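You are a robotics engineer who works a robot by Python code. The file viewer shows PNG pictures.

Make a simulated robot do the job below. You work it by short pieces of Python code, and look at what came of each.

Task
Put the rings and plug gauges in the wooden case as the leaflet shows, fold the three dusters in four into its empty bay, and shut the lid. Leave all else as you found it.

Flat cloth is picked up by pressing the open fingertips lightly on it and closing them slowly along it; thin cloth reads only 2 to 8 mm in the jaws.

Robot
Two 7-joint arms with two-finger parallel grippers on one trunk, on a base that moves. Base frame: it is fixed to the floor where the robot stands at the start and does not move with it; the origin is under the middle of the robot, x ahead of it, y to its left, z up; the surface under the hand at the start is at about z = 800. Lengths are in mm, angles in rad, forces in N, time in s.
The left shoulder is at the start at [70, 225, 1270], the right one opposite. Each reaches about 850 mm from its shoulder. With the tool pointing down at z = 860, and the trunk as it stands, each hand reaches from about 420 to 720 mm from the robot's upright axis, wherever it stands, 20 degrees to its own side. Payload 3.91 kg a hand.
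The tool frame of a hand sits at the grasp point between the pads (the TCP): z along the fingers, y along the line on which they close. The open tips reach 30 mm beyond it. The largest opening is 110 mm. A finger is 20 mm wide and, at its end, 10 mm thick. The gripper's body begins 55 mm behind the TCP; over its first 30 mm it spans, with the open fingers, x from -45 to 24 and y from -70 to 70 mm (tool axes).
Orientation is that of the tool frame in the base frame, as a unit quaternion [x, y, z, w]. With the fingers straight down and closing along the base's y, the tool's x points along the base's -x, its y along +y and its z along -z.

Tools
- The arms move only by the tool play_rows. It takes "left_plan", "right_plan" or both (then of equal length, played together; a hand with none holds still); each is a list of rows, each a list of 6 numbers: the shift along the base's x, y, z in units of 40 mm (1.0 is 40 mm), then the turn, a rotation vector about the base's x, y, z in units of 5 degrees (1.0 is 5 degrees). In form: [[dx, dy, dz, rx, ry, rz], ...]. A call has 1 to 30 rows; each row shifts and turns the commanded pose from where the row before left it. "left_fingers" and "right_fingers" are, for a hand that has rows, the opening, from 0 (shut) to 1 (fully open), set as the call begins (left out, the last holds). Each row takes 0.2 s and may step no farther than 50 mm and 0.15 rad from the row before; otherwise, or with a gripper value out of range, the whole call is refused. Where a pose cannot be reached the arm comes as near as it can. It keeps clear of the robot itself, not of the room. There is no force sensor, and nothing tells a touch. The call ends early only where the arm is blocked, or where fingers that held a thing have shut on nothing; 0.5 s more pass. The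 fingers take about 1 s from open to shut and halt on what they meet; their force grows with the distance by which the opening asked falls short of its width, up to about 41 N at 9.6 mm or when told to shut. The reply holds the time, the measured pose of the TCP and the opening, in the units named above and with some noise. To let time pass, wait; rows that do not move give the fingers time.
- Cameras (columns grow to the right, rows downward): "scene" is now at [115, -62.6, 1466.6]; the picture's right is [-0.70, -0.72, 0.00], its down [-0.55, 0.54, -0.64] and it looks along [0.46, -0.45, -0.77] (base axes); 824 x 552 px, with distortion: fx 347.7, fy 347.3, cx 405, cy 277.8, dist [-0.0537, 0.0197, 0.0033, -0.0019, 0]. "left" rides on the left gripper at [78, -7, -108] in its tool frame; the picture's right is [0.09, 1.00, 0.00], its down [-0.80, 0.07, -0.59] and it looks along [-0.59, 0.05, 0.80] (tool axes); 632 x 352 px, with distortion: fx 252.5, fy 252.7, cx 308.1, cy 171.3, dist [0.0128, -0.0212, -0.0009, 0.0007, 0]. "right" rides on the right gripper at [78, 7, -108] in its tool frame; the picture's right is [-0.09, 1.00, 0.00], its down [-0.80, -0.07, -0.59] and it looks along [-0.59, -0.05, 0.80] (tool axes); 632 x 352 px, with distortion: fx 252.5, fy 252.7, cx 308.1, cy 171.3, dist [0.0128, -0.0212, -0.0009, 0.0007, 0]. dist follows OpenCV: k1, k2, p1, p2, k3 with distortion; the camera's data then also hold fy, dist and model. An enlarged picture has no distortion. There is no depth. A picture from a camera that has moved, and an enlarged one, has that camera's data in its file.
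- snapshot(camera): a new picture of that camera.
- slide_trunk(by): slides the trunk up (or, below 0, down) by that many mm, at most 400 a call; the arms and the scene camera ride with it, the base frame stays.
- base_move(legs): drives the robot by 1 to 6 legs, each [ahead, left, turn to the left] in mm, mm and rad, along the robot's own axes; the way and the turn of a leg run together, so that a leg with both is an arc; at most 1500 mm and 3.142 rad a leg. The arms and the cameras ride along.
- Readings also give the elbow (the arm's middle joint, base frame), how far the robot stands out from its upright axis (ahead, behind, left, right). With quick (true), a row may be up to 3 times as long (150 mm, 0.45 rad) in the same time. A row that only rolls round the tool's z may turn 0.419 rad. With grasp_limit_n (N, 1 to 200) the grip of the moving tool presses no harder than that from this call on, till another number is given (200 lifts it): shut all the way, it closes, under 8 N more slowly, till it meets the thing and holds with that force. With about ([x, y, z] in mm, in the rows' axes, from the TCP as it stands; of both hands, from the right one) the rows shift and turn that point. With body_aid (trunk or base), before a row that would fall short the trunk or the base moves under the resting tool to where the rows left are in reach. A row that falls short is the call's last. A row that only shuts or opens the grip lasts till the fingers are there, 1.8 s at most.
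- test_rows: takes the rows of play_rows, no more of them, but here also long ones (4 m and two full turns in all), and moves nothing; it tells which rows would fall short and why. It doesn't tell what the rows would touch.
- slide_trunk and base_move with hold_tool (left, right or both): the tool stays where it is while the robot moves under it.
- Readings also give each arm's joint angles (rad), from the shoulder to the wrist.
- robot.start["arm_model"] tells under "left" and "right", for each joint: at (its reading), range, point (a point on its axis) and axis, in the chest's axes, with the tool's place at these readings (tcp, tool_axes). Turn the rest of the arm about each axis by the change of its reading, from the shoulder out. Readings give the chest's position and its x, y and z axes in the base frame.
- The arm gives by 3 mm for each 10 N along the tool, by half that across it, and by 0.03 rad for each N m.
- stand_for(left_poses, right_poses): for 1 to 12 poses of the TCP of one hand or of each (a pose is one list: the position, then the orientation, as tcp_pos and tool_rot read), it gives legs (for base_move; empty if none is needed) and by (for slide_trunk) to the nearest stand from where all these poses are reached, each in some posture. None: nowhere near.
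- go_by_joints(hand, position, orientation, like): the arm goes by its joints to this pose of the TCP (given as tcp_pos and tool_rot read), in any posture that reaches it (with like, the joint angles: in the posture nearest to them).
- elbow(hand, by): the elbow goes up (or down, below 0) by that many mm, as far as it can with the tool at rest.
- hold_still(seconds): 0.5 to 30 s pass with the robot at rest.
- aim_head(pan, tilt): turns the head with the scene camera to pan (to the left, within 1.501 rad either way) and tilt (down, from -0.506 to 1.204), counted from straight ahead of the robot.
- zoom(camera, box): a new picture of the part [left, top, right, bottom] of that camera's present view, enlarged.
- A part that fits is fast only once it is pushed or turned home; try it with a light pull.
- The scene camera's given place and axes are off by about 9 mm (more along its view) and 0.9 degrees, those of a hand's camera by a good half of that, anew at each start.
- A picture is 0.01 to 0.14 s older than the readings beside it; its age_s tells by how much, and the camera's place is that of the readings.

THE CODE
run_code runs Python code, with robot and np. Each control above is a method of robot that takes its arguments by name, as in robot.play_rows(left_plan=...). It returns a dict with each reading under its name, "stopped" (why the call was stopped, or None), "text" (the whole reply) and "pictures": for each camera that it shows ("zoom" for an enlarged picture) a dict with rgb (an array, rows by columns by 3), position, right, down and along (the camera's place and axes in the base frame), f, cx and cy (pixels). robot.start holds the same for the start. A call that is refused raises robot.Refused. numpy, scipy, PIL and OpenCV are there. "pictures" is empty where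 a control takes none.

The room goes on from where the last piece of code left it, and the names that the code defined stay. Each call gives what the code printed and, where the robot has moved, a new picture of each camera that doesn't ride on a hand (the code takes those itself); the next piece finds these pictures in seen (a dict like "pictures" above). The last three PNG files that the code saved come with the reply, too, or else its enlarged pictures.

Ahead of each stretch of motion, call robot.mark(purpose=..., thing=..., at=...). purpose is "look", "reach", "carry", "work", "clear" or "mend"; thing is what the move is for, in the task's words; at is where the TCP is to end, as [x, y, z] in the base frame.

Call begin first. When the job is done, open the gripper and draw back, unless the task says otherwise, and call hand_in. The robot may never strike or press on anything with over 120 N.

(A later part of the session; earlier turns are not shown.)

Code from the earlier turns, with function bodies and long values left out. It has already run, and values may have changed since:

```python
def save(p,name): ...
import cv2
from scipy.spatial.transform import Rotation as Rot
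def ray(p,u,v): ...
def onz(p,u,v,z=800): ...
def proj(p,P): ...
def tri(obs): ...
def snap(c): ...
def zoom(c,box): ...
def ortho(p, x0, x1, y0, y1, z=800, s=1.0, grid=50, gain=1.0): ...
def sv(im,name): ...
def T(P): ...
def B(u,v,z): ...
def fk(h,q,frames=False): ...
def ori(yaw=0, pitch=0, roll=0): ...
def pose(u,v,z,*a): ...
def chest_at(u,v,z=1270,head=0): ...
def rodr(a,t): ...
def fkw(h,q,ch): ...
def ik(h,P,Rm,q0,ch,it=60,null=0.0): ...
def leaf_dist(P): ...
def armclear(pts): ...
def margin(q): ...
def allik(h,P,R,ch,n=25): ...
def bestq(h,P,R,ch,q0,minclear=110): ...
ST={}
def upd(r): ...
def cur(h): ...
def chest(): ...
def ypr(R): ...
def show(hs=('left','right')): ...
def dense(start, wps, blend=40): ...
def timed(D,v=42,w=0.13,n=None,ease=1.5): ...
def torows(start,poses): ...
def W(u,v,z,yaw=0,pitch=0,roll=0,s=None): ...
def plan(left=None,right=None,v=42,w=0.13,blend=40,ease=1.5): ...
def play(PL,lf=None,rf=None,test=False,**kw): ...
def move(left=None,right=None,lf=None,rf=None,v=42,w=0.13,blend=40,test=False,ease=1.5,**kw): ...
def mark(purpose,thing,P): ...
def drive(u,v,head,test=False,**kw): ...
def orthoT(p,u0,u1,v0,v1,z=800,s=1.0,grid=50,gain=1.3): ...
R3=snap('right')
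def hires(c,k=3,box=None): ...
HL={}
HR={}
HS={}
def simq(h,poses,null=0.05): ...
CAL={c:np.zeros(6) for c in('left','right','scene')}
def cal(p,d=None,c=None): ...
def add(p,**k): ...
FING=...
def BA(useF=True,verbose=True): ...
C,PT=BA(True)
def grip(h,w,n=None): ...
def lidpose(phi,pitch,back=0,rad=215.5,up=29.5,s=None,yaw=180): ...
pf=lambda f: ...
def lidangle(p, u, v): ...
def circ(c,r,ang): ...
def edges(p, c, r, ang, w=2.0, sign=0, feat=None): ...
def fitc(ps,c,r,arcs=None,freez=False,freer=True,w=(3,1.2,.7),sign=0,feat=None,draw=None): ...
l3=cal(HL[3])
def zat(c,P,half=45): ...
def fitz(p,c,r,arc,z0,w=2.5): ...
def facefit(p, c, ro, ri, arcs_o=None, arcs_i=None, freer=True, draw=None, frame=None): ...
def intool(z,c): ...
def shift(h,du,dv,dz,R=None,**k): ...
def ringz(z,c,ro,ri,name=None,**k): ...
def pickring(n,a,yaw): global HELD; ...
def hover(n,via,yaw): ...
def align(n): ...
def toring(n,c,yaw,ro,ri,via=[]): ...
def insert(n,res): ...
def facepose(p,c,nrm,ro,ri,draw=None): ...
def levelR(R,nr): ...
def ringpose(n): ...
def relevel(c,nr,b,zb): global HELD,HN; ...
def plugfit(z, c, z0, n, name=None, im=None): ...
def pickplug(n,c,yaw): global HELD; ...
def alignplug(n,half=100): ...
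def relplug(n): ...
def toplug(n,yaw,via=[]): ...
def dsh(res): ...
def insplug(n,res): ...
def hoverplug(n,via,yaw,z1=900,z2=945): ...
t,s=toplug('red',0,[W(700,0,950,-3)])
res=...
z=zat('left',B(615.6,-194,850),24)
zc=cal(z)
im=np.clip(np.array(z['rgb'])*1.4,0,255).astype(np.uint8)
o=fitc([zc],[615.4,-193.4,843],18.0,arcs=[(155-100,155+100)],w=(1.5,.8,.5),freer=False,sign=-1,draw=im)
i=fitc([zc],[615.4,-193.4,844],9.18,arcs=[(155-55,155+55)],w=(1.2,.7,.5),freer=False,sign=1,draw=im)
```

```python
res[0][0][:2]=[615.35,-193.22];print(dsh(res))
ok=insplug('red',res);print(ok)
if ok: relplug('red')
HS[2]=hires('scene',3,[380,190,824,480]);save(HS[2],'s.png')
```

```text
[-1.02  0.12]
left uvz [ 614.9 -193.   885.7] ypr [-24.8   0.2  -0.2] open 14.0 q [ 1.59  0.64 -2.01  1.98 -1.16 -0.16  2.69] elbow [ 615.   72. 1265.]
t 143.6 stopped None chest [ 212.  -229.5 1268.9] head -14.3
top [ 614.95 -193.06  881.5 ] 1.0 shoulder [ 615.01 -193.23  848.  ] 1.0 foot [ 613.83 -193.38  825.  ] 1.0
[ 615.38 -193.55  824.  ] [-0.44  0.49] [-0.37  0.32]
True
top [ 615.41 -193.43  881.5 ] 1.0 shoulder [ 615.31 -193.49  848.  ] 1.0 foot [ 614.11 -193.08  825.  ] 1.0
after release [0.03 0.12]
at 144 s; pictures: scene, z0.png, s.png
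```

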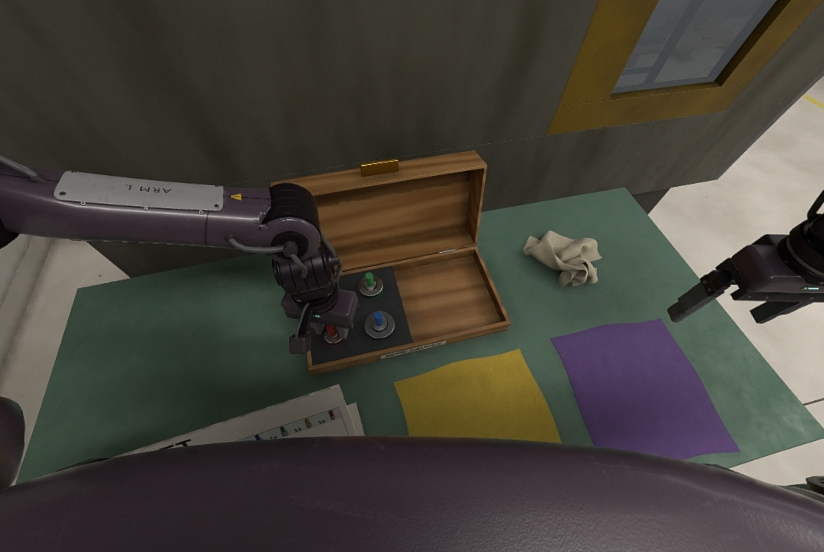

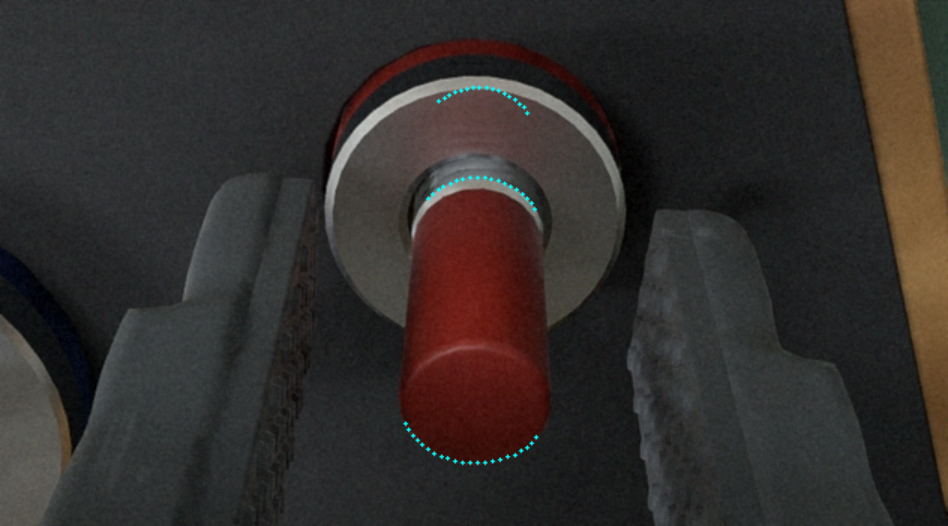

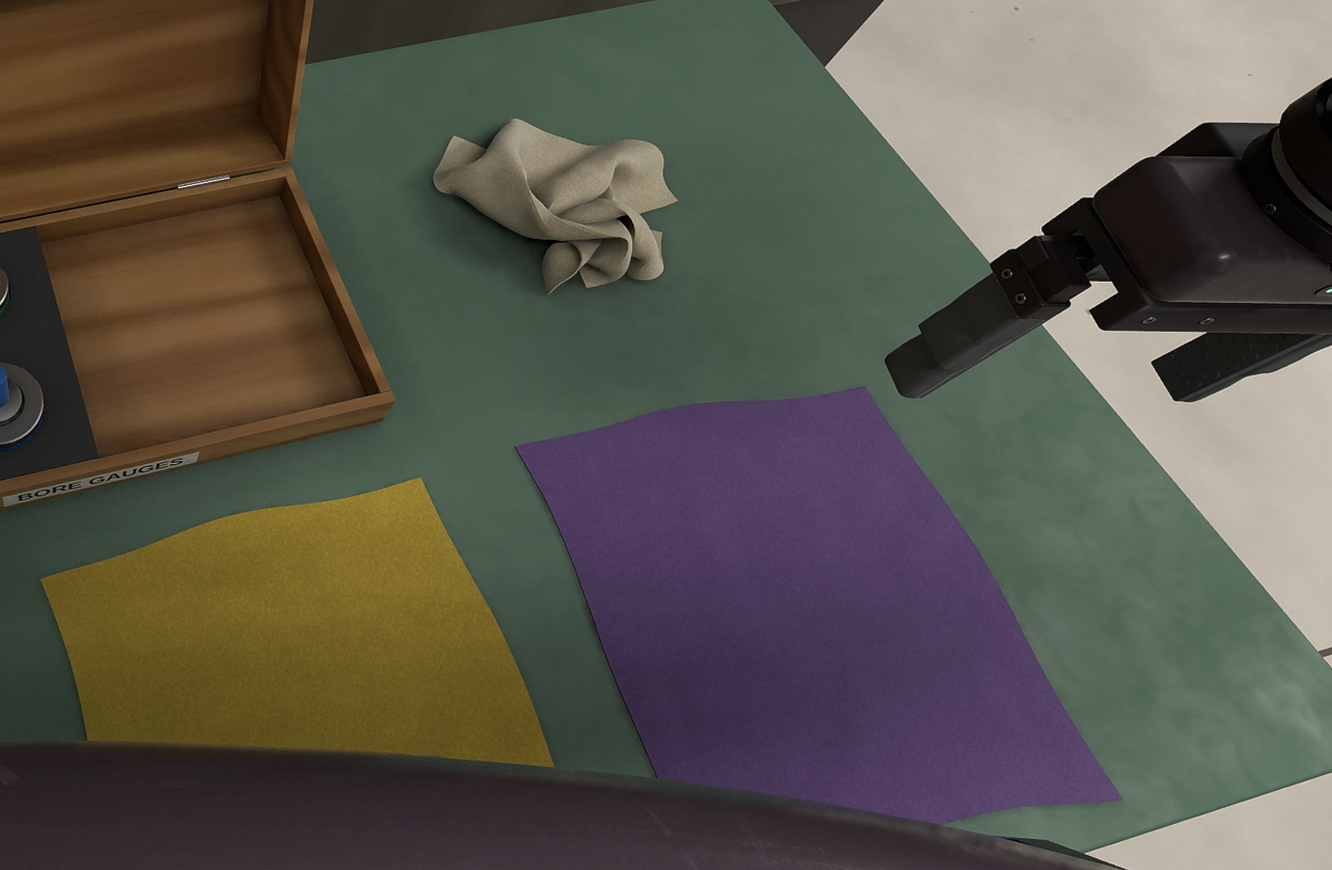

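```python
s2=cal(HS[2]);l1=cal(HL[1]);l2=cal(HL[2]);r0=cal(HR[0])
print('yellow',T(onz(l1,1552,279,801)),T(onz(l3,8,461,801)),T(PT['ybl']),T(PT['ybr']),T(onz(s2,41,578,801)),T(onz(s2,420,478,801)))
print('purple',T(onz(s2,516,447,801)),T(onz(s2,864,386,801)),T(onz(s2,1122,799,801)),T(onz(l2,1833,966,801)))
print('bay rim',T(onz(s2,286,177,835)),T(onz(s2,379,393,835)),'foam',T(onz(s2,37,227,833)),T(onz(s2,97,457,833)))
for z in (805,810,815):print(z,T(onz(s2,279,194,z)))
def oriU(yaw,lean=0,side=0):
    # lean>0: fingers point toward +u; side>0: toward +v (table axes), then yaw about the tool
    return ori(0,lean,side)*Rot.from_euler('z',-yaw,degrees=True)
def tip(u,v,z,yaw=0,lean=0,side=0,s=None):
    R=oriU(yaw,lean,side);return (B(u,v,z)-R.apply([0,0,30]),R,s)
print(ypr(oriU(90)),T(oriU(90,30).apply([0,0,1])),T(oriU(0,0,20).apply([0,0,1])))
qD=[0.2,0.2,0,1.5,0,-1.6,0]
seq={'left':[(385,-625,800,90,0),(440,-600,960,90,0),(500,-560,945,90,10),(340,-560,808,90,30),(405,-665,800,0,0),(405,-665,960,0,0),(660,-500,960,0,10),(660,-370,820,0,10),(385,-305,800,90,0),(385,-305,960,90,0)],
'right':[(385,-845,800,90,0),(440,-820,960,90,0),(500,-780,945,90,10),(340,-780,808,90,30),(385,-525,800,90,0),(385,-525,960,90,0)]}
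for st in [(20,-580,1340,0),(60,-580,1380,0)]:
    ch=chest_at(*st);print(st)
    for h in seq:
        q=np.array(qD,float)
        for t in seq[h]:
            P,R,_=tip(*t);q,e,pts=ik(h,P,R.as_matrix(),q,ch,it=60,null=.3);print('  ',h,t,q.round(2).tolist(),round(e),round(margin(q),2),T(pts[3]).round(),round(armclear(pts)))
```

```text
yellow [ 248.77 -288.37  801.  ] [ 250.16 -287.07  801.  ] [ 510.61 -284.8   799.83] [ 516.45 -545.9   798.3 ] [ 510.74 -285.56  801.  ] [ 515.7  -544.01  801.  ]
purple [ 520.77 -615.99  801.  ] [ 505.06 -873.7   801.  ] [ 244.72 -853.2   801.  ] [ 246.64 -851.08  801.  ]
bay rim [ 749.26 -528.4   835.  ] [ 566.86 -527.05  835.  ] foam [ 749.98 -337.42  833.  ] [ 568.11 -335.78  833.  ]
805 [ 755.16 -530.38  805.  ]
810 [ 751.89 -528.31  810.  ]
815 [ 748.63 -526.24  815.  ]
[90. -0.  0.] [ 0.5  -0.   -0.87] [-0.    0.34 -0.94]
(20, -580, 1340, 0)
   left (385, -625, 800, 90, 0) [0.07, -0.1, -0.86, 1.43, 0.82, -1.55, 1.62] 0 0.3 [ 126. -403. 1045.] 328
   left (440, -600, 960, 90, 0) [0.27, -0.04, -0.74, 1.75, 0.37, -2.0, 1.97] 0 0.0 [ 186. -383. 1056.] 280
   left (500, -560, 945, 90, 10) [0.27, 0.03, -0.68, 1.73, 0.39, -1.8, 1.87] 0 0.21 [ 187. -359. 1055.] 265
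   left (340, -560, 808, 90, 30) [0.18, 0.44, -1.55, 1.81, 1.05, -1.19, 2.11] 0 0.42 [ 144. -249. 1064.] 267
   left (405, -665, 800, 0, 0) [0.2, -0.14, -0.69, 1.29, -0.59, -1.53, 1.29] 0 0.27 [ 166. -410. 1054.] 305
   left (405, -665, 960, 0, 0) [0.18, -0.21, -0.73, 1.7, -0.09, -1.98, 0.83] 0 0.03 [ 159. -432. 1057.] 329
   left (660, -500, 960, 0, 10) [0.63, -0.12, -0.22, 1.17, -0.17, -1.64, 0.42] 0 0.28 [ 283. -398. 1111.] 231
   left (660, -370, 820, 0, 10) [0.57, 0.06, -0.08, 0.89, -0.28, -1.27, 0.32] 0 0.46 [ 270. -342. 1098.] 129
   left (385, -305, 800, 90, 0) [-0.26, -0.03, 0.09, 1.82, 0.36, -1.56, 1.12] 0 0.38 [  34. -363. 1045.] 88
   left (385, -305, 960, 90, 0) [-0.18, -0.14, 0.25, 2.21, -0.2, -2.01, 1.48] 8 0.0 [  57. -393. 1043.] 133
   right (385, -845, 800, 90, 0) [-0.22, -0.06, 0.29, 1.78, -0.78, -1.56, -1.09] 0 0.34 [  46. -796. 1044.] 628
   right (440, -820, 960, 90, 0) [-0.04, -0.06, 0.09, 2.05, -0.13, -2.01, -1.55] 8 0.0 [ 102. -790. 1041.] 606
   right (500, -780, 945, 90, 10) [0.03, 0.0, -0.07, 1.93, -0.02, -1.79, -1.48] 0 0.22 [ 123. -807. 1042.] 565
   right (340, -780, 808, 90, 30) [-0.72, 0.43, -0.34, 2.08, 0.27, -0.8, -1.26] 0 0.43 [ -74. -926. 1120.] 573
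   right (385, -525, 800, 90, 0) [0.08, -0.12, -0.86, 1.42, 0.67, -1.55, -1.37] 0 0.29 [ 128. -757. 1046.] 308
   right (385, -525, 960, 90, 0) [0.18, -0.07, -0.85, 1.82, 0.23, -2.01, -0.94] 0 0.0 [ 160. -773. 1050.] 323
(60, -580, 1380, 0)
   left (385, -625, 800, 90, 0) [-0.05, -0.11, -0.85, 1.41, 0.79, -1.41, 1.63] 0 0.29 [ 130. -405. 1083.] 342
   left (440, -600, 960, 90, 0) [0.21, 0.06, -0.91, 1.78, 0.62, -1.93, 1.88] 0 0.07 [ 209. -354. 1089.] 263
   left (500, -560, 945, 90, 10) [0.18, 0.11, -0.8, 1.77, 0.59, -1.72, 1.79] 0 0.28 [ 201. -338. 1088.] 259
   left (340, -560, 808, 90, 30) [-0.05, 0.38, -1.42, 1.71, 1.06, -0.98, 2.01] 0 0.41 [ 121. -264. 1094.] 302
   left (405, -665, 800, 0, 0) [0.15, -0.06, -0.82, 1.29, -0.49, -1.43, 1.31] 0 0.34 [ 192. -391. 1087.] 293
   left (405, -665, 960, 0, 0) [0.05, -0.15, -0.76, 1.74, -0.24, -1.89, 0.99] 0 0.11 [ 163. -417. 1087.] 330
   left (660, -500, 960, 0, 10) [0.47, -0.09, -0.24, 1.29, -0.31, -1.61, 0.56] 0 0.31 [ 286. -388. 1124.] 224
   left (660, -370, 820, 0, 10) [0.44, 0.11, -0.13, 0.97, -0.39, -1.2, 0.46] 0 0.51 [ 278. -328. 1118.] 119
   left (385, -305, 800, 90, 0) [-0.38, -0.09, 0.17, 1.8, 0.13, -1.42, 1.25] 0 0.31 [  41. -380. 1094.] 88
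   left (385, -305, 960, 90, 0) [-0.39, 0.04, 0.1, 2.24, 0.24, -1.87, 1.26] 0 0.13 [  38. -343. 1094.] 131
   right (385, -845, 800, 90, 0) [-0.34, 0.08, 0.2, 1.75, -0.8, -1.38, -0.94] 0 0.48 [  51. -834. 1093.] 628
   right (440, -820, 960, 90, 0) [-0.18, -0.12, 0.14, 2.09, -0.26, -1.91, -1.49] 0 0.1 [  97. -775. 1084.] 607
   right (500, -780, 945, 90, 10) [-0.14, -0.01, -0.04, 1.99, -0.16, -1.68, -1.38] 0 0.33 [ 112. -804. 1081.] 565
   right (340, -780, 808, 90, 30) [-0.61, 0.71, -0.66, 1.98, 0.45, -0.71, -0.99] 0 0.53 [  11. -993. 1178.] 573
   right (385, -525, 800, 90, 0) [-0.02, -0.06, -0.87, 1.42, 0.44, -1.44, -1.14] 0 0.34 [ 139. -773. 1082.] 308
   right (385, -525, 960, 90, 0) [0.13, 0.04, -0.99, 1.85, 0.39, -1.92, -0.96] 0 0.09 [ 182. -801. 1084.] 323
at 144 s; pictures: none, as the robot has not moved
```

```python
mark('clear','red plug gauge',cur('left')[0]+[0,0,135])
upd(robot.slide_trunk(by=130));show(['left'])
mark('reach','purple duster',B(385,-630,890))
print(drive(25,-610,0,True))
r=drive(25,-610,0);print(r['stopped']);show()
HS[3]=hires('scene',2);s3=cal(HS[3]);sv(orthoT(s3,200,900,-1050,-100,s=1.3,gain=1.2),'o1.png')
```

```text
left uvz [ 614.6 -193.3 1015.3] ypr [-24.8   0.1  -0.1] open 36.0 q [ 1.6   0.64 -2.03  1.98 -1.15 -0.16  2.7 ] elbow [ 616.   70. 1398.]
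t 146.6 stopped None chest [ 212.4 -229.8 1399.3] head -14.3
[-134.06289418985926, -406.2496896435634, 0.2499272584608222]
None
left uvz [ 410.8 -478.5 1015.3] ypr [-10.2   0.1  -0.3] open 36.0 q [ 1.6   0.64 -2.03  1.98 -1.15 -0.16  2.69] elbow [ 345. -224. 1398.]
right uvz [  360.1 -1041.2  1204.6] ypr [ 0.2 -0.3 -0. ] open 109.9 q [ 0.27  2.05 -0.32  2.16 -1.3   0.37  2.07] elbow [   81. -1110.  1531.]
t 149.6 stopped None chest [  30.6 -614.6 1399.4] head 0.2
at 150 s; pictures: scene, o1.png
```

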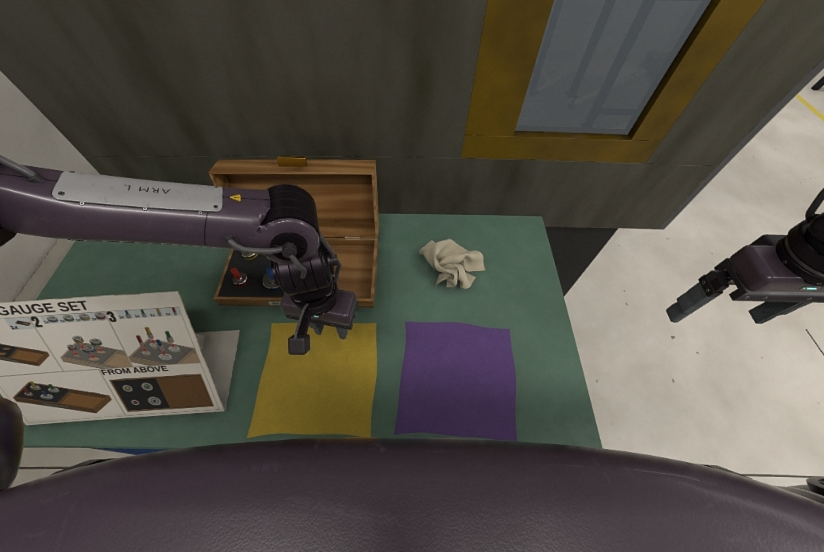

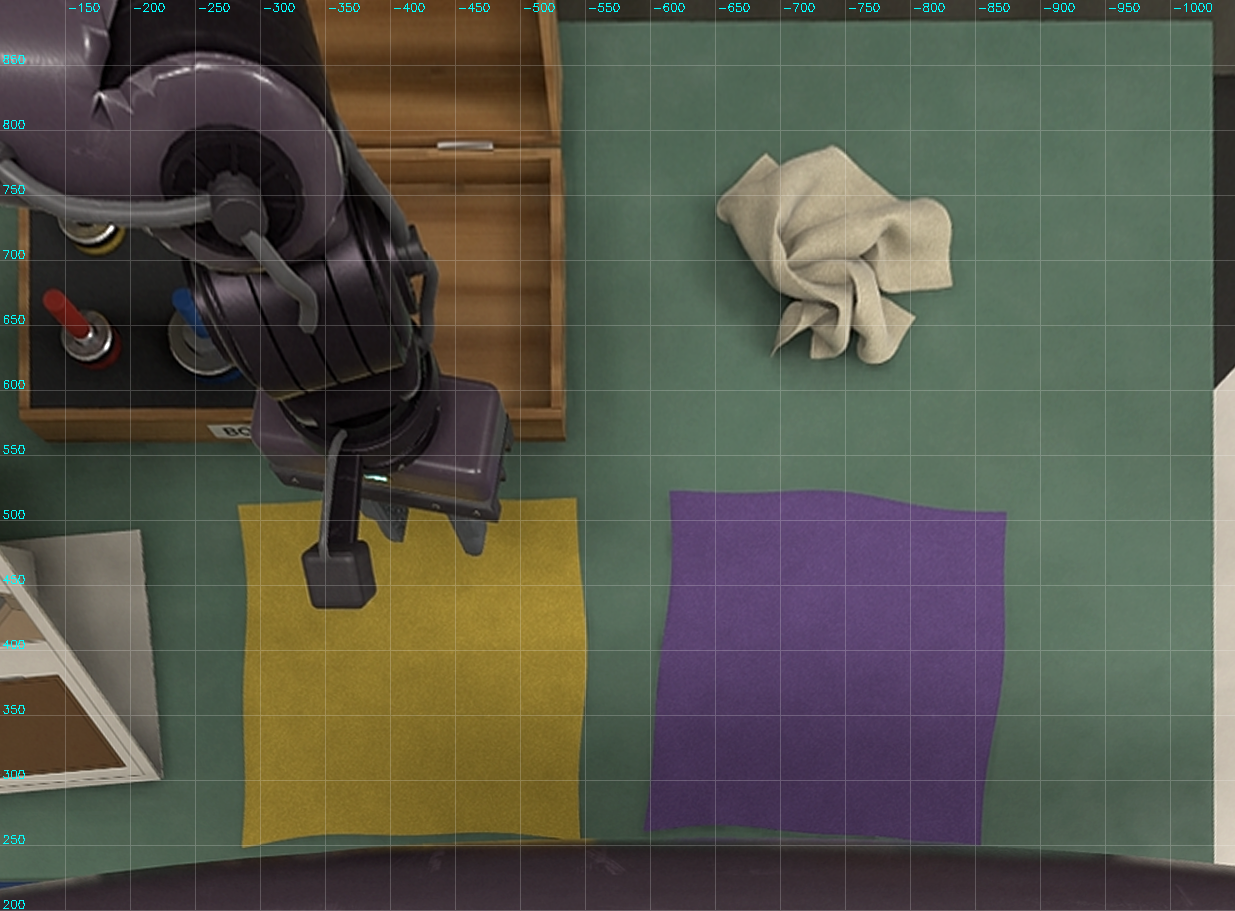

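```python
def jplan(h,P,R,q0=qD):
    ch=chest();q1,e,pts=ik(h,P,R.as_matrix(),q0,ch,it=80,null=.3);qa=np.array(ST[h+'_joint angles']);print(h,'goal',q1.round(2).tolist(),round(e,1),'elbow',T(pts[3]).round())
    for s in np.linspace(0,1,9):
        p,Rm,pts,_=fkw(h,qa+s*(q1-qa),ch);print('   tcp',T(p).round(),'dir',T(Rm[:,2]).round(1),'cam',T(p+Rm@[78,0,-108]).round(),'elbow',T(pts[3]).round(),round(armclear(pts)))
    return q1
PLp=tip(391,-629,880,86.7);PRp=tip(379,-850,880,86.7)
ql=jplan('left',*PLp[:2]);qr=jplan('right',*PRp[:2])
```

```text
left goal [0.08, -0.01, -0.87, 1.56, 0.8, -1.64, 1.58] 0.0 elbow [ 132. -406. 1101.]
   tcp [ 409. -477. 1016.] dir [ 0. -0. -1.] cam [ 332. -462. 1124.] elbow [ 347. -221. 1397.] 279
   tcp [ 428. -590. 1008.] dir [ 0.2 -0.3 -0.9] cam [ 337. -541. 1093.] elbow [ 355. -243. 1350.] 295
   tcp [ 445. -685. 1027.] dir [ 0.3 -0.5 -0.8] cam [ 341. -623. 1083.] elbow [ 353. -265. 1300.] 265
   tcp [ 469. -746. 1057.] dir [ 0.5 -0.6 -0.7] cam [ 351. -693. 1090.] elbow [ 339. -289. 1251.] 236
   tcp [ 498. -766. 1078.] dir [ 0.6 -0.5 -0.6] cam [ 370. -741. 1104.] elbow [ 314. -312. 1205.] 225
   tcp [ 520. -747. 1071.] dir [ 0.7 -0.4 -0.6] cam [ 393. -760. 1109.] elbow [ 279. -336. 1165.] 239
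   tcp [ 518. -706. 1031.] dir [ 0.6 -0.2 -0.8] cam [ 411. -754. 1095.] elbow [ 235. -359. 1134.] 267
   tcp [ 475. -661.  970.] dir [ 0.4 -0.  -0.9] cam [ 411. -733. 1062.] elbow [ 185. -383. 1112.] 305
   tcp [ 391. -629.  910.] dir [ 0. -0. -1.] cam [ 387. -707. 1018.] elbow [ 132. -406. 1101.] 350
right goal [-0.28, -0.1, 0.23, 1.9, -0.66, -1.61, -1.09] 0.0 elbow [  33. -813. 1107.]
   tcp [  357. -1039.  1207.] dir [-0. -0. -1.] cam [  279. -1039.  1315.] elbow [   82. -1106.  1533.] 793
   tcp [  419. -1000.  1164.] dir [ 0.2  0.1 -1. ] cam [  329. -1041.  1253.] elbow [  106. -1131.  1461.] 793
   tcp [ 472. -958. 1135.] dir [ 0.4  0.2 -0.9] cam [  381. -1027.  1204.] elbow [  121. -1136.  1382.] 788
   tcp [ 512. -927. 1114.] dir [ 0.5  0.2 -0.8] cam [  423. -1009.  1169.] elbow [  125. -1120.  1303.] 753
   tcp [ 535. -912. 1092.] dir [ 0.6  0.1 -0.8] cam [ 445. -995. 1145.] elbow [  117. -1085.  1231.] 725
   tcp [ 536. -909. 1058.] dir [ 0.6  0.  -0.8] cam [ 447. -985. 1122.] elbow [  101. -1032.  1172.] 704
   tcp [ 511. -907. 1011.] dir [ 0.5 -0.1 -0.8] cam [ 433. -975. 1095.] elbow [  79. -966. 1130.] 685
   tcp [ 457. -891.  956.] dir [ 0.3 -0.1 -0.9] cam [ 407. -958. 1060.] elbow [  55. -892. 1108.] 664
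   tcp [ 379. -850.  910.] dir [ 0. -0. -1.] cam [ 375. -928. 1018.] elbow [  33. -813. 1107.] 636
at 150 s; pictures: none, as the robot has not moved
```

```python
def joints(h,P,R,q):
    r=upd(robot.go_by_joints(hand=h,position=[float(x) for x in P],orientation=[float(x) for x in R.as_quat()],like=[float(x) for x in q]));return r
mark('reach','purple duster',PLp[0]);joints('left',*PLp[:2],ql)
mark('reach','purple duster',PRp[0]);joints('right',*PRp[:2],qr);show()
HL[10]=hires('left',2);HR[10]=hires('right',2);save(HL[10],'l1.png');save(HR[10],'r1.png')
```

```text
left uvz [ 390.5 -629.2  910.2] ypr [86.5  0.2  0. ] open 36.0 q [ 0.07 -0.   -0.88  1.57  0.82 -1.64  1.57] elbow [ 130. -406. 1102.]
right uvz [ 379.1 -850.6  910.1] ypr [86.7 -0.   0. ] open 109.9 q [-0.28 -0.1   0.23  1.9  -0.72 -1.62 -1.03] elbow [  33. -816. 1107.]
t 158.6 stopped None chest [  28.3 -616.6 1399.8] head 0.2
at 159 s; pictures: scene, l1.png, r1.png
```

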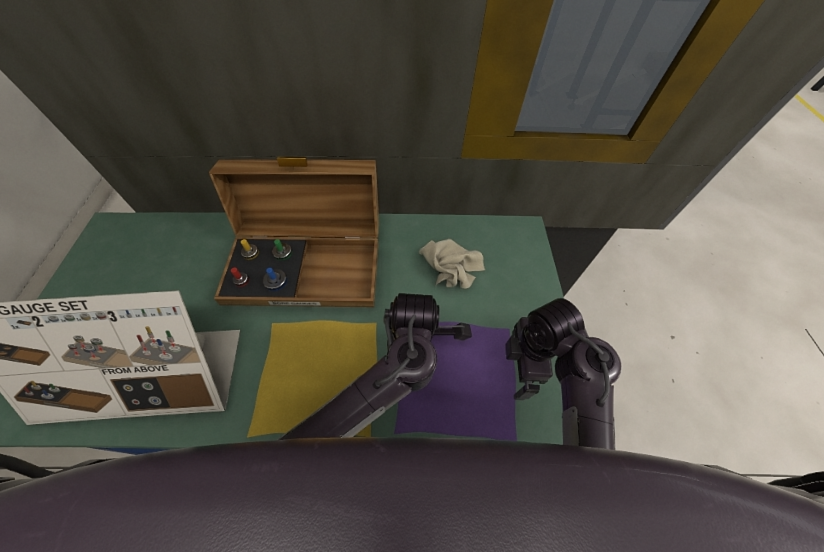

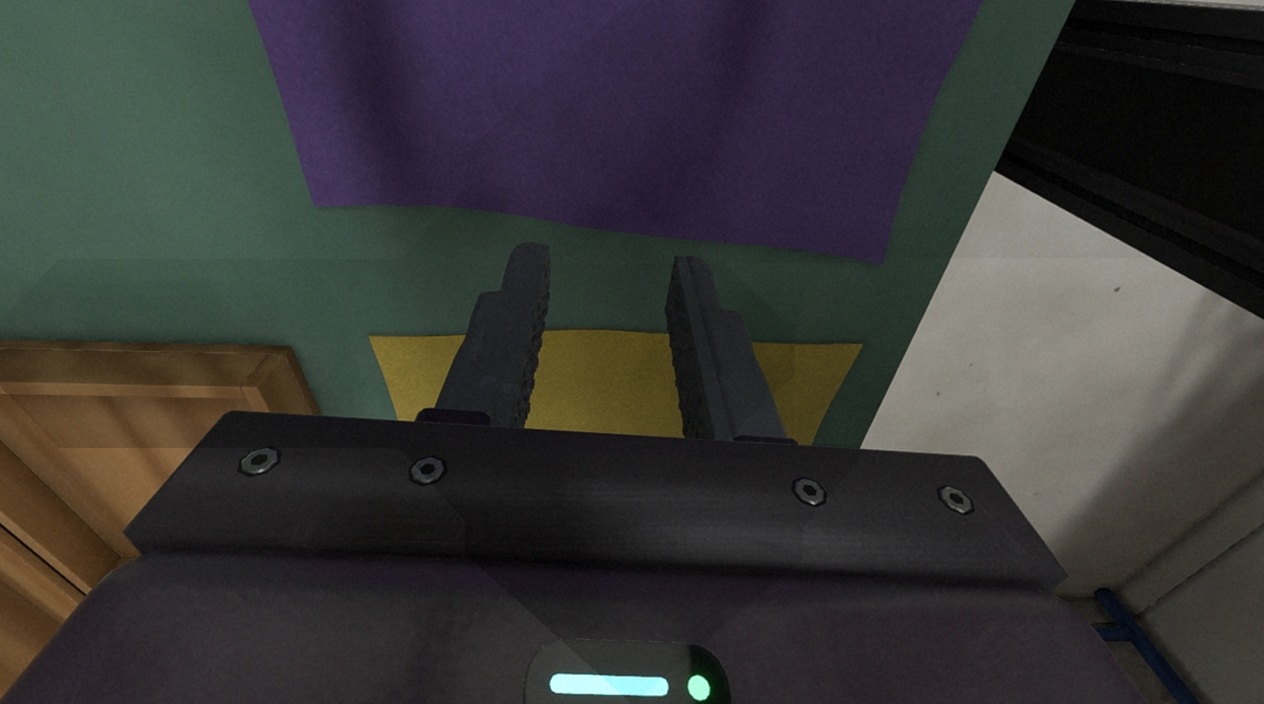

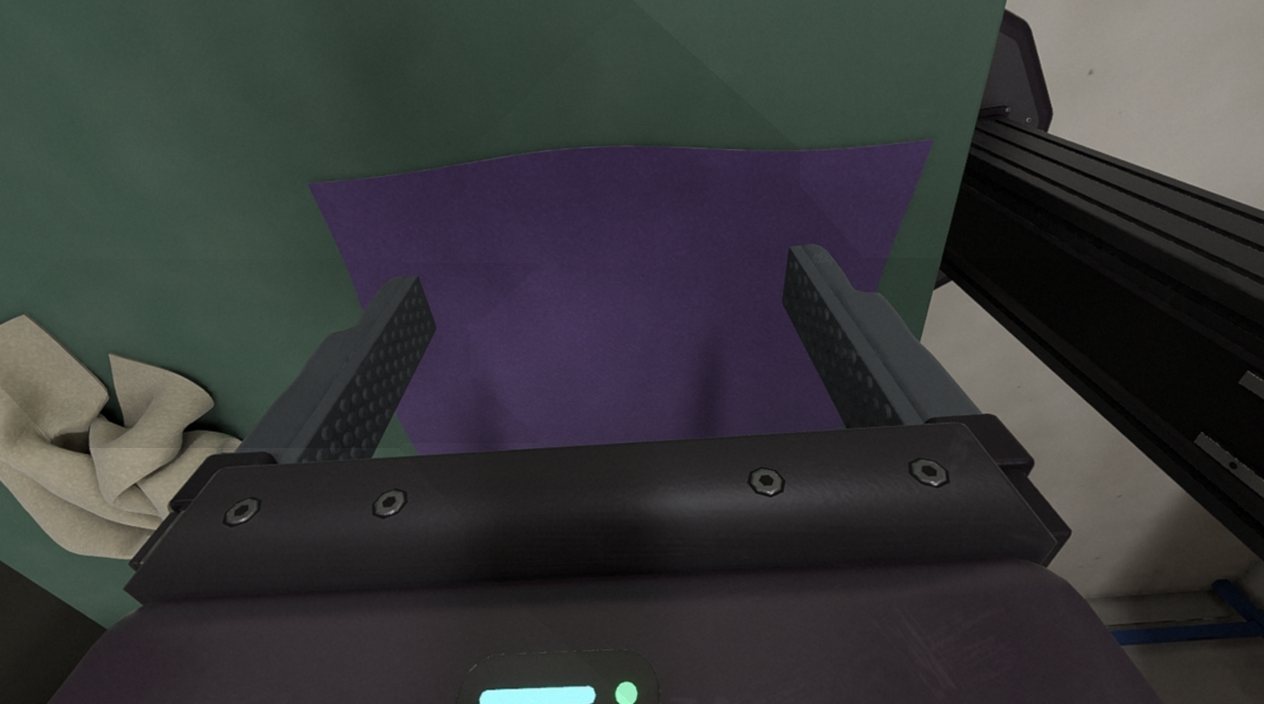

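```python
add(HL[10],pbl=(314,206),ybr=(369,335))
add(HR[10],pbr=(309,183),pfr=(934,141))
add(HL[2],pfr=(1833,966))
R3['cam']='right';add(R3,pbr=(237,137),ybl=(628,19))
add(HS[2],pbl=(516,447),pbr=(864,386),pfr=(1122,799),ybl=(41,578),ybr=(420,478))
FING.append((HR[10],109.9,[(418,278,1,-1),(436,328,-1,-1),(790,248,1,1),(783,302,-1,1)]))
old=dict(CAL);C,PT=BA(True);CAL['right']=C['right'];CAL['scene']=C['scene']
l10=cal(HL[10]);r10=cal(HR[10])
print([T(onz(l10,*x,801))[:2] for x in((314,206),(882,263),(600,231),(369,335),(863,344))],[T(onz(r10,*x,801))[:2] for x in((309,183),(934,141),(610,146))])
```

```text
left [ 0.34 -0.57  2.46 -6.68 10.11 -0.87] +- [0.34 0.55 1.11 2.17 1.54 1.56]
right [ 3.75 -1.53  1.34  9.11  4.69 -3.13] +- [0.67 0.84 1.35 4.03 2.67 2.4 ]
scene [ -1.63   3.61  -8.    -1.76   2.26 -11.8 ] +- [2.5  3.12 2.24 4.61 3.89 2.1 ]
rms 0.6091195086791874 worst [(1.9, 'tol'), (2.0, 'tir'), (2.7, 'tor')] fingers [ 9.37  0.61 29.39] [-0.09 -0.26 -0.36 -0.19  0.21 -0.75 -0.16 -1.07  0.99  0.87 -0.04  1.04  0.    0.36  0.26  0.16  0.36 -0.51  0.4  -0.13  0.22  0.06  0.21  0.34]
bfl [ 560.26 -136.74  802.35]; bfr [ 559.66 -535.46  802.05]; lb [ 491.53 -210.72  801.1 ]; pbl [ 521.65 -616.26  800.18]; pbr [ 505.07 -875.16  800.81]; pfr [ 243.58 -854.85  800.43]; tbl [ 760.01 -136.64  896.14]; tfl [ 559.38 -137.81  897.75]; tfr [ 560.15 -536.32  897.78]; til [ 558.84 -302.67  866.83]; tir [ 558.74 -371.59  867.05]; tol [ 536.13 -302.74  866.5 ]; tor [ 536.45 -371.31  866.74]; ybl [ 510.68 -284.91  801.09]; ybr [ 516.11 -545.1   800.13]; 
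[array([ 521.07, -616.23]), array([ 260.77, -596.46]), array([ 395.25, -608.49]), array([ 515.13, -546.18]), array([ 253.88, -548.25])] [array([ 504.86, -875.31]), array([ 243.61, -855.19]), array([ 374.93, -872.07])]
at 159 s; pictures: none, as the robot has not moved
```

```python
a=(389.7,-628);b=(375.5,-852);YW=86.4
mark('reach','purple duster',tip(*a,800,YW)[0])
move(left=[tip(*a,812,YW,s=24),tip(*a,799.3,YW,s=6)],right=[tip(*b,812,YW,s=24),tip(*b,799.3,YW,s=6)],lf=38,rf=38,blend=0);show()
def both(wl,wr,n=None):
    a=dict(left_plan=[[0]*6],right_plan=[[0]*6],left_fingers=wl/110,right_fingers=wr/110)
    if n:a['grasp_limit_n']=n
    return upd(robot.play_rows(**a))
def tips(name='t.png',box=[215,75,415,187]):
    sv(np.clip(np.hstack([zoom(h,box)['rgb'] for h in('left','right')])*1.4,0,255).astype(np.uint8),name)
tips('t1.png')
```

```text
left uvz [ 390.4 -628.5  831.4] ypr [86.5 -0.2 -0.1] open 36.0 q [-0.02 -0.14 -0.67  1.34  0.62 -1.36  1.57] elbow [ 104. -444. 1104.]
right uvz [ 375.7 -851.1  831.6] ypr [86.5 -0.1 -0.1] open 37.4 q [-0.28  0.1   0.06  1.66 -0.57 -1.36 -0.98] elbow [  34. -872. 1107.]
t 160.6 stopped None chest [  26.8 -616.1 1399.7] head 0.2
at 161 s; pictures: scene, t1.png
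```

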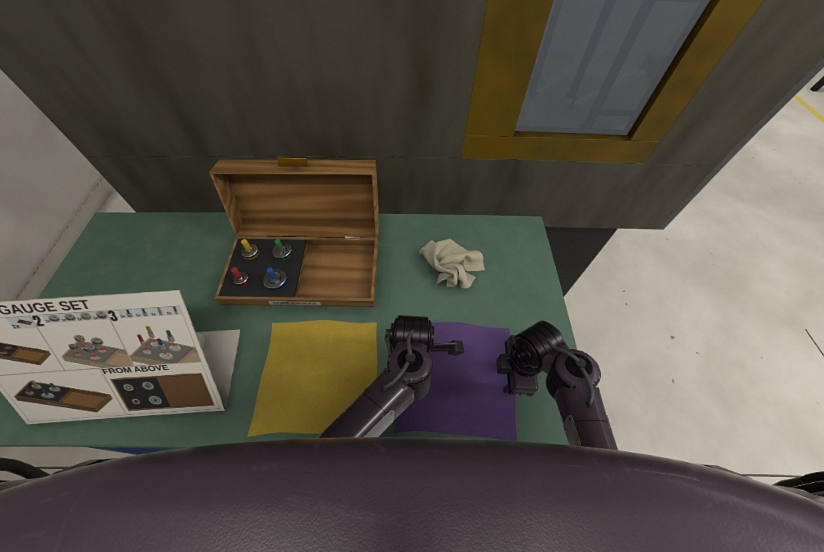

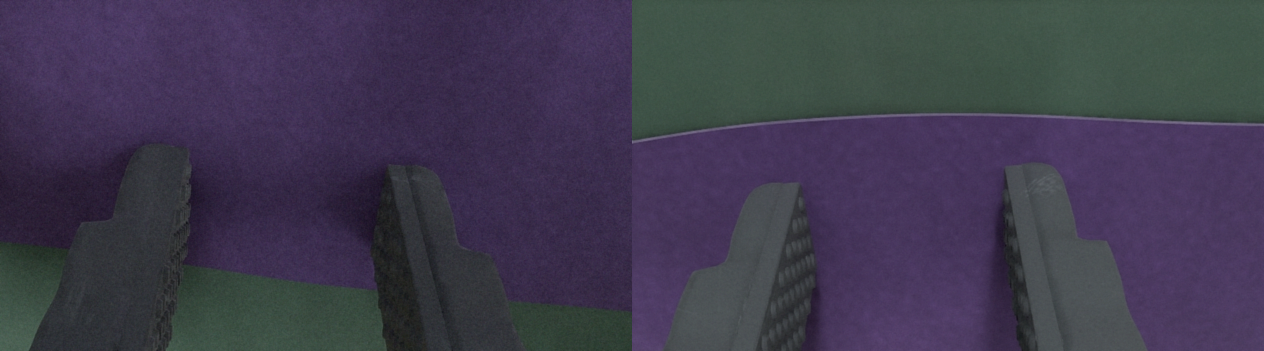

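```python
both(0,0,7);show();tips('t1.png')
```

```text
left uvz [ 390.9 -628.8  831.4] ypr [86.5 -0.1 -0.2] open 2.8 q [-0.02 -0.14 -0.67  1.34  0.62 -1.36  1.57] elbow [ 104. -444. 1104.]
right uvz [ 376.4 -851.4  831.6] ypr [86.2 -0.1  0.1] open 2.8 q [-0.27  0.1   0.06  1.66 -0.57 -1.36 -0.97] elbow [  35. -872. 1107.]
t 164.2 stopped None chest [  26.8 -616.6 1399.6] head 0.2
at 164 s; pictures: scene, t1.png
```

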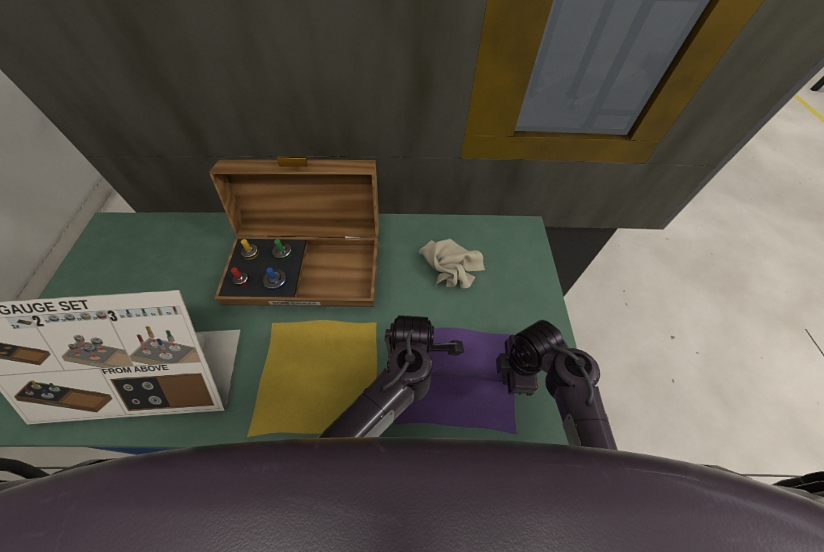

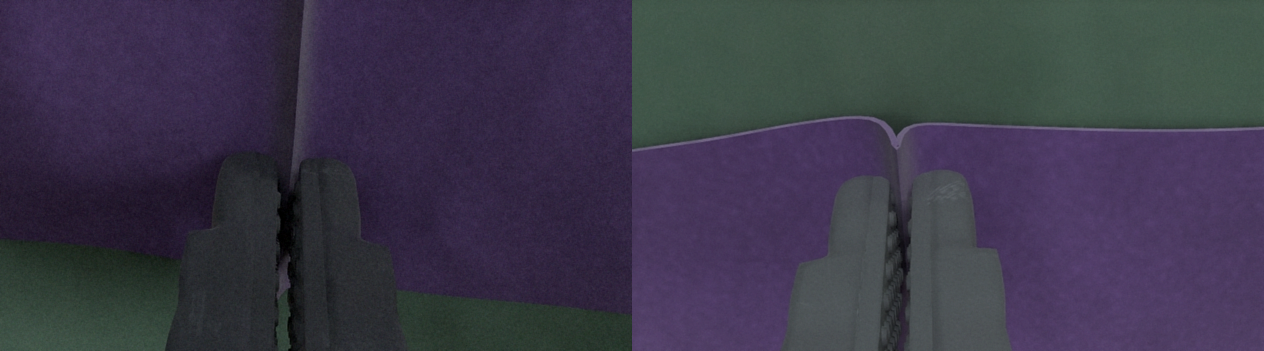

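```python
def pair(pts,sp):
    # pts: (u,v,z,line angle deg,lean[,speed])
    L=[];Rr=[]
    for x in pts:
        u,v,z,an,le=x[:5];s=x[5] if len(x)>5 else None;d=np.array([-np.sin(np.radians(an)),np.cos(np.radians(an))])*sp/2
        R=Rot.from_euler('z',an,degrees=True)*oriU(90,le)
        L.append((B(u+d[0],v+d[1],z)-R.apply([0,0,30]),R,s));Rr.append((B(u-d[0],v-d[1],z)-R.apply([0,0,30]),R,s))
    return dict(left=L,right=Rr)
SP=223.5
up=[(383,-740,930,0,0)]
lay=[(410,-740,914,0,-3),(460,-740,872,0,-12),(505,-740,830,0,-22),(530,-740,812,0,-25)]
move(**pair(up+lay,SP),v=22,test=True)
mark('work','purple duster',B(383,-628,960))
move(**pair(up,SP),v=22);show()
save(snap('left'),'l1.png');save(snap('right'),'r1.png');save(zoom('scene',[360,290,640,450]),'s.png')
```

```text
test 17 rows: left hand would fall short: row 10, 11, 12, 13, 14, 15, 16, 17 (row 10: the arm would meet the robot's body; short by 4.0 mm and 0.0 rad; the last pose is in reach with the trunk moved by -100.0 mm; with body_aid the robot looks for a place from which the rows are in reach)
left uvz [ 381.8 -627.5  958.2] ypr [90.1 -0.2  0.1] open 2.4 q [ 0.13  0.09 -0.96  1.74  0.78 -1.8   1.76] elbow [ 145. -379. 1103.]
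right uvz [ 382.6 -851.3  958.4] ypr [90.  -0.2 -0. ] open 2.4 q [-0.3  -0.09  0.13  2.05 -0.28 -1.74 -1.44] elbow [  26. -816. 1108.]
t 166.8 stopped None chest [  28.5 -616.6 1399.4] head 0.2
at 168 s; pictures: scene, l1.png, r1.png, s.png
```

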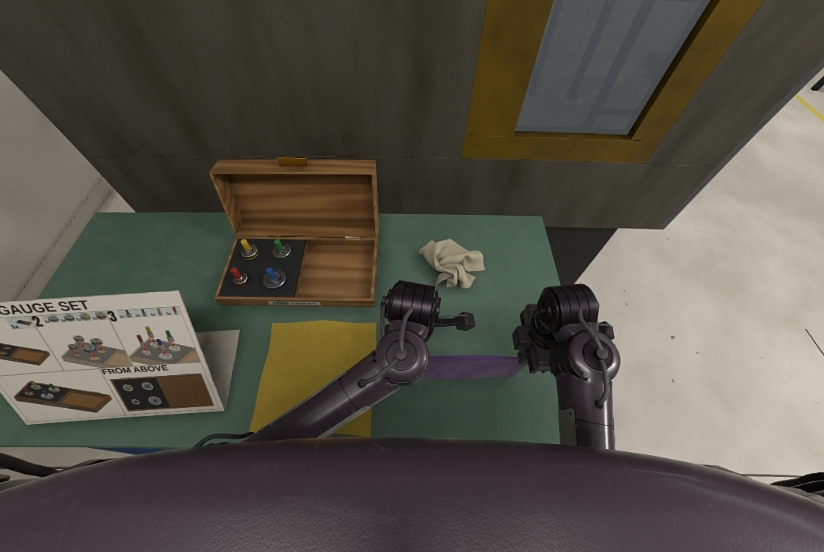

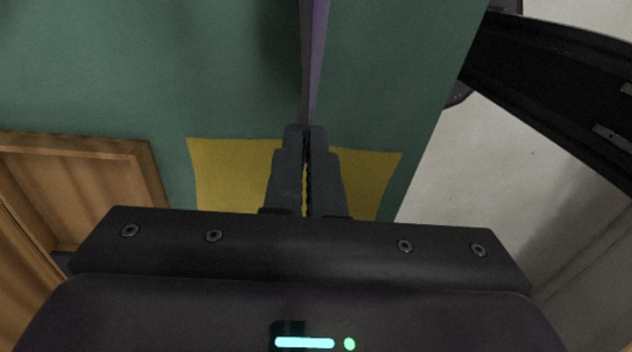

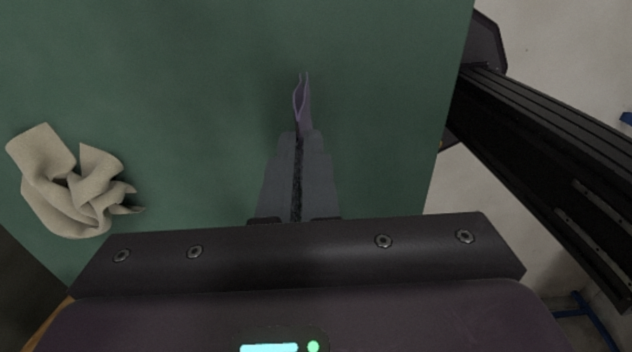

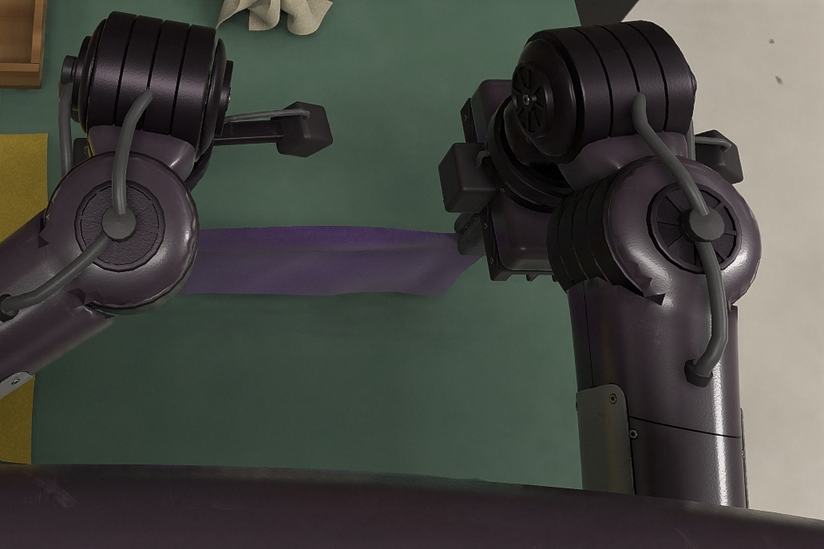

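```python
def layF(u0,v0,v1,le):
    return [(u0+27,v0+(v1-v0)*.6,914,0,le*.1),(u0+77,v1,872,0,le*.45),(u0+122,v1,831,0,le*.85),(u0+147,v1,810,0,le)]
for v1,le in((-740,-10),(-715,-15),(-715,-8),(-715,0)):
    print(v1,le,end=' ');move(**pair(layF(383,-740,v1,le),SP),v=20,test=True)
```

```text
-740 -10 test 12 rows: left hand would fall short: row 6, 7, 8, 9, 10, 11, 12 (row 6: the arm would meet the robot's body; short by 16.0 mm and 0.017 rad; another posture of the arm reaches the last pose; with body_aid the robot looks for a place from which the rows are in reach)
-715 -15 test 12 rows: left hand would fall short: row 6, 7, 8, 9, 10, 11, 12 (row 6: the arm would meet the robot's body; short by 4.0 mm and 0.0 rad; another posture of the arm reaches the last pose; with body_aid the robot looks for a place from which the rows are in reach)
-715 -8 test 12 rows: left hand would fall short: row 9 (row 9: the arm would meet the robot's body; short by 19.0 mm and 0.017 rad; another posture of the arm reaches the last pose; with body_aid the robot looks for a place from which the rows are in reach)
-715 0 test 12 rows: every row is in reach
at 169 s; pictures: scene
```

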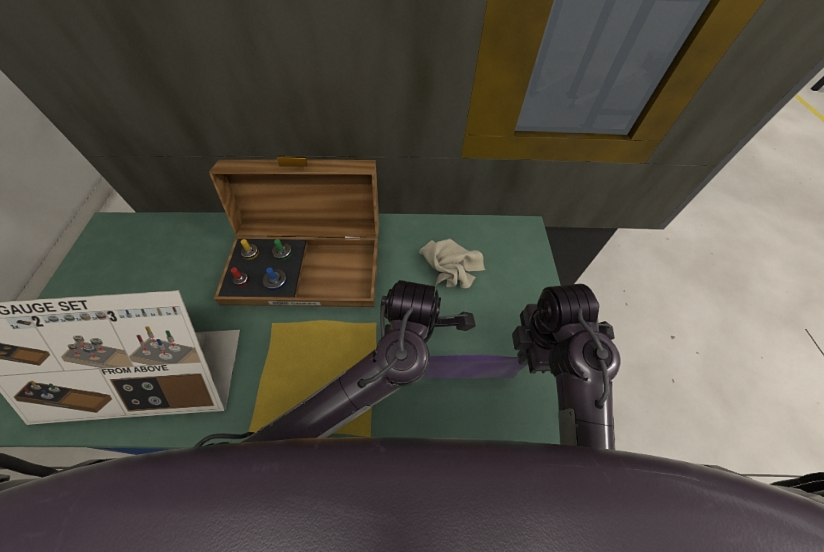

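```python
lay=[(395,-715,924,0,0),(420,-715,906,0,0),(462,-715,870,0,0),(505,-715,831,0,0),(530,-715,809,0,0)]
PL=plan(**pair(lay,SP),v=18,blend=15);t=play(PL,test=True)
mark('work','purple duster',B(530,-603,839))
if 'every row' in t: play(PL);show()
save(snap('left'),'l1.png');save(snap('right'),'r1.png');save(zoom('scene',[360,270,640,430]),'s.png')
```

```text
test 13 rows: every row is in reach
left uvz [ 530.  -603.6  838.8] ypr [90.1  0.3 -0.2] open 2.4 q [ 0.39 -0.13 -0.46  0.93 -0.22 -1.33  2.26] elbow [ 224. -438. 1133.]
right uvz [ 529.6 -826.8  838.1] ypr [90.4  0.4  0.1] open 2.4 q [ 0.21  0.03 -0.02  1.2  -0.22 -1.4  -1.34] elbow [ 177. -849. 1111.]
t 172.7 stopped None chest [  30.4 -616.3 1400. ] head 0.2
at 173 s; pictures: scene, l1.png, r1.png, s.png
```

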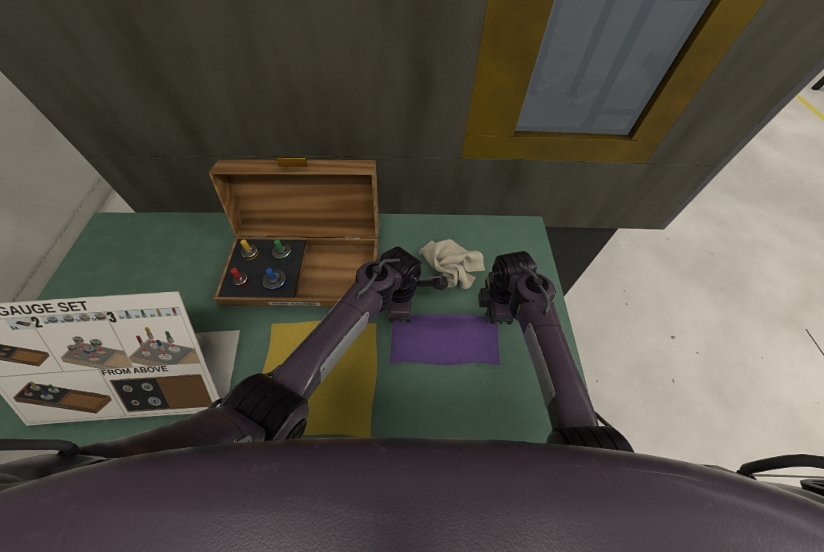

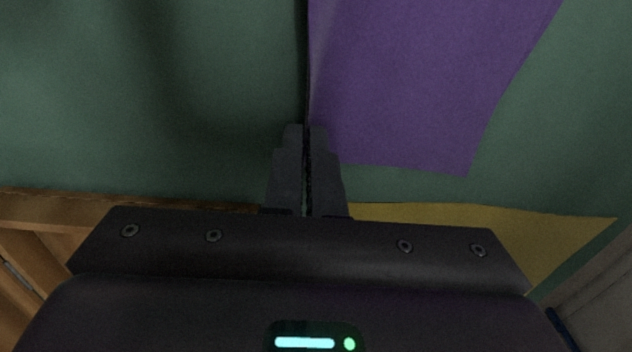

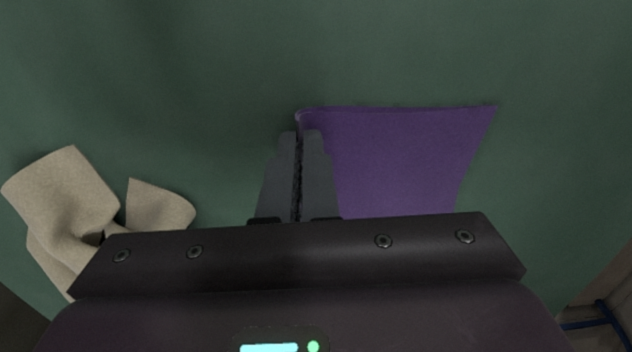

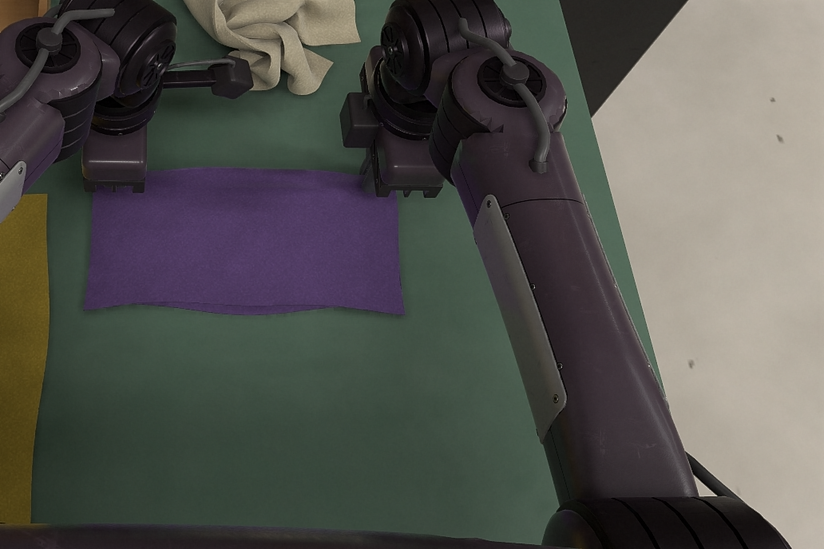

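```python
mark('clear','purple duster',B(530,-603,890))
both(26,26)
tips('t1.png')
wl=[tip(533,-603,850,90),tip(500,-660,885,45),tip(473,-715,865,0)]
wr=[tip(533,-827,850,90),tip(480,-900,920,90),tip(430,-950,950,90)]
PL=plan(left=wl,right=wr,v=30,w=.145,blend=25);t=play(PL,test=True)
mark('reach','purple duster',tip(473,-715,803,0)[0])
if 'every row' in t: play(PL,lf=44,rf=38);show()
HS[4]=hires('scene',4,[370,280,540,400]);s4=cal(HS[4]);sv(orthoT(s4,350,620,-900,-540,z=803,s=2.5,gain=1.4),'o1.png')
HL[11]=hires('left',2);save(HL[11],'l1.png')
```

```text
test 14 rows: every row is in reach
left uvz [ 473.9 -714.9  894.7] ypr [-0.4 -0.3  0.3] open 43.8 q [ 0.66 -0.21 -0.84  0.8  -1.15 -1.18  1.9 ] elbow [ 283. -467. 1179.]
right uvz [ 429.5 -949.2  979.7] ypr [90.  -0.   0.2] open 37.4 q [-0.04 -0.11  0.44  1.91 -0.33 -1.84 -1.69] elbow [ 102. -815. 1100.]
t 177.0 stopped None chest [  30.  -617.2 1399.3] head 0.2
at 177 s; pictures: scene, t1.png, o1.png, l1.png
```

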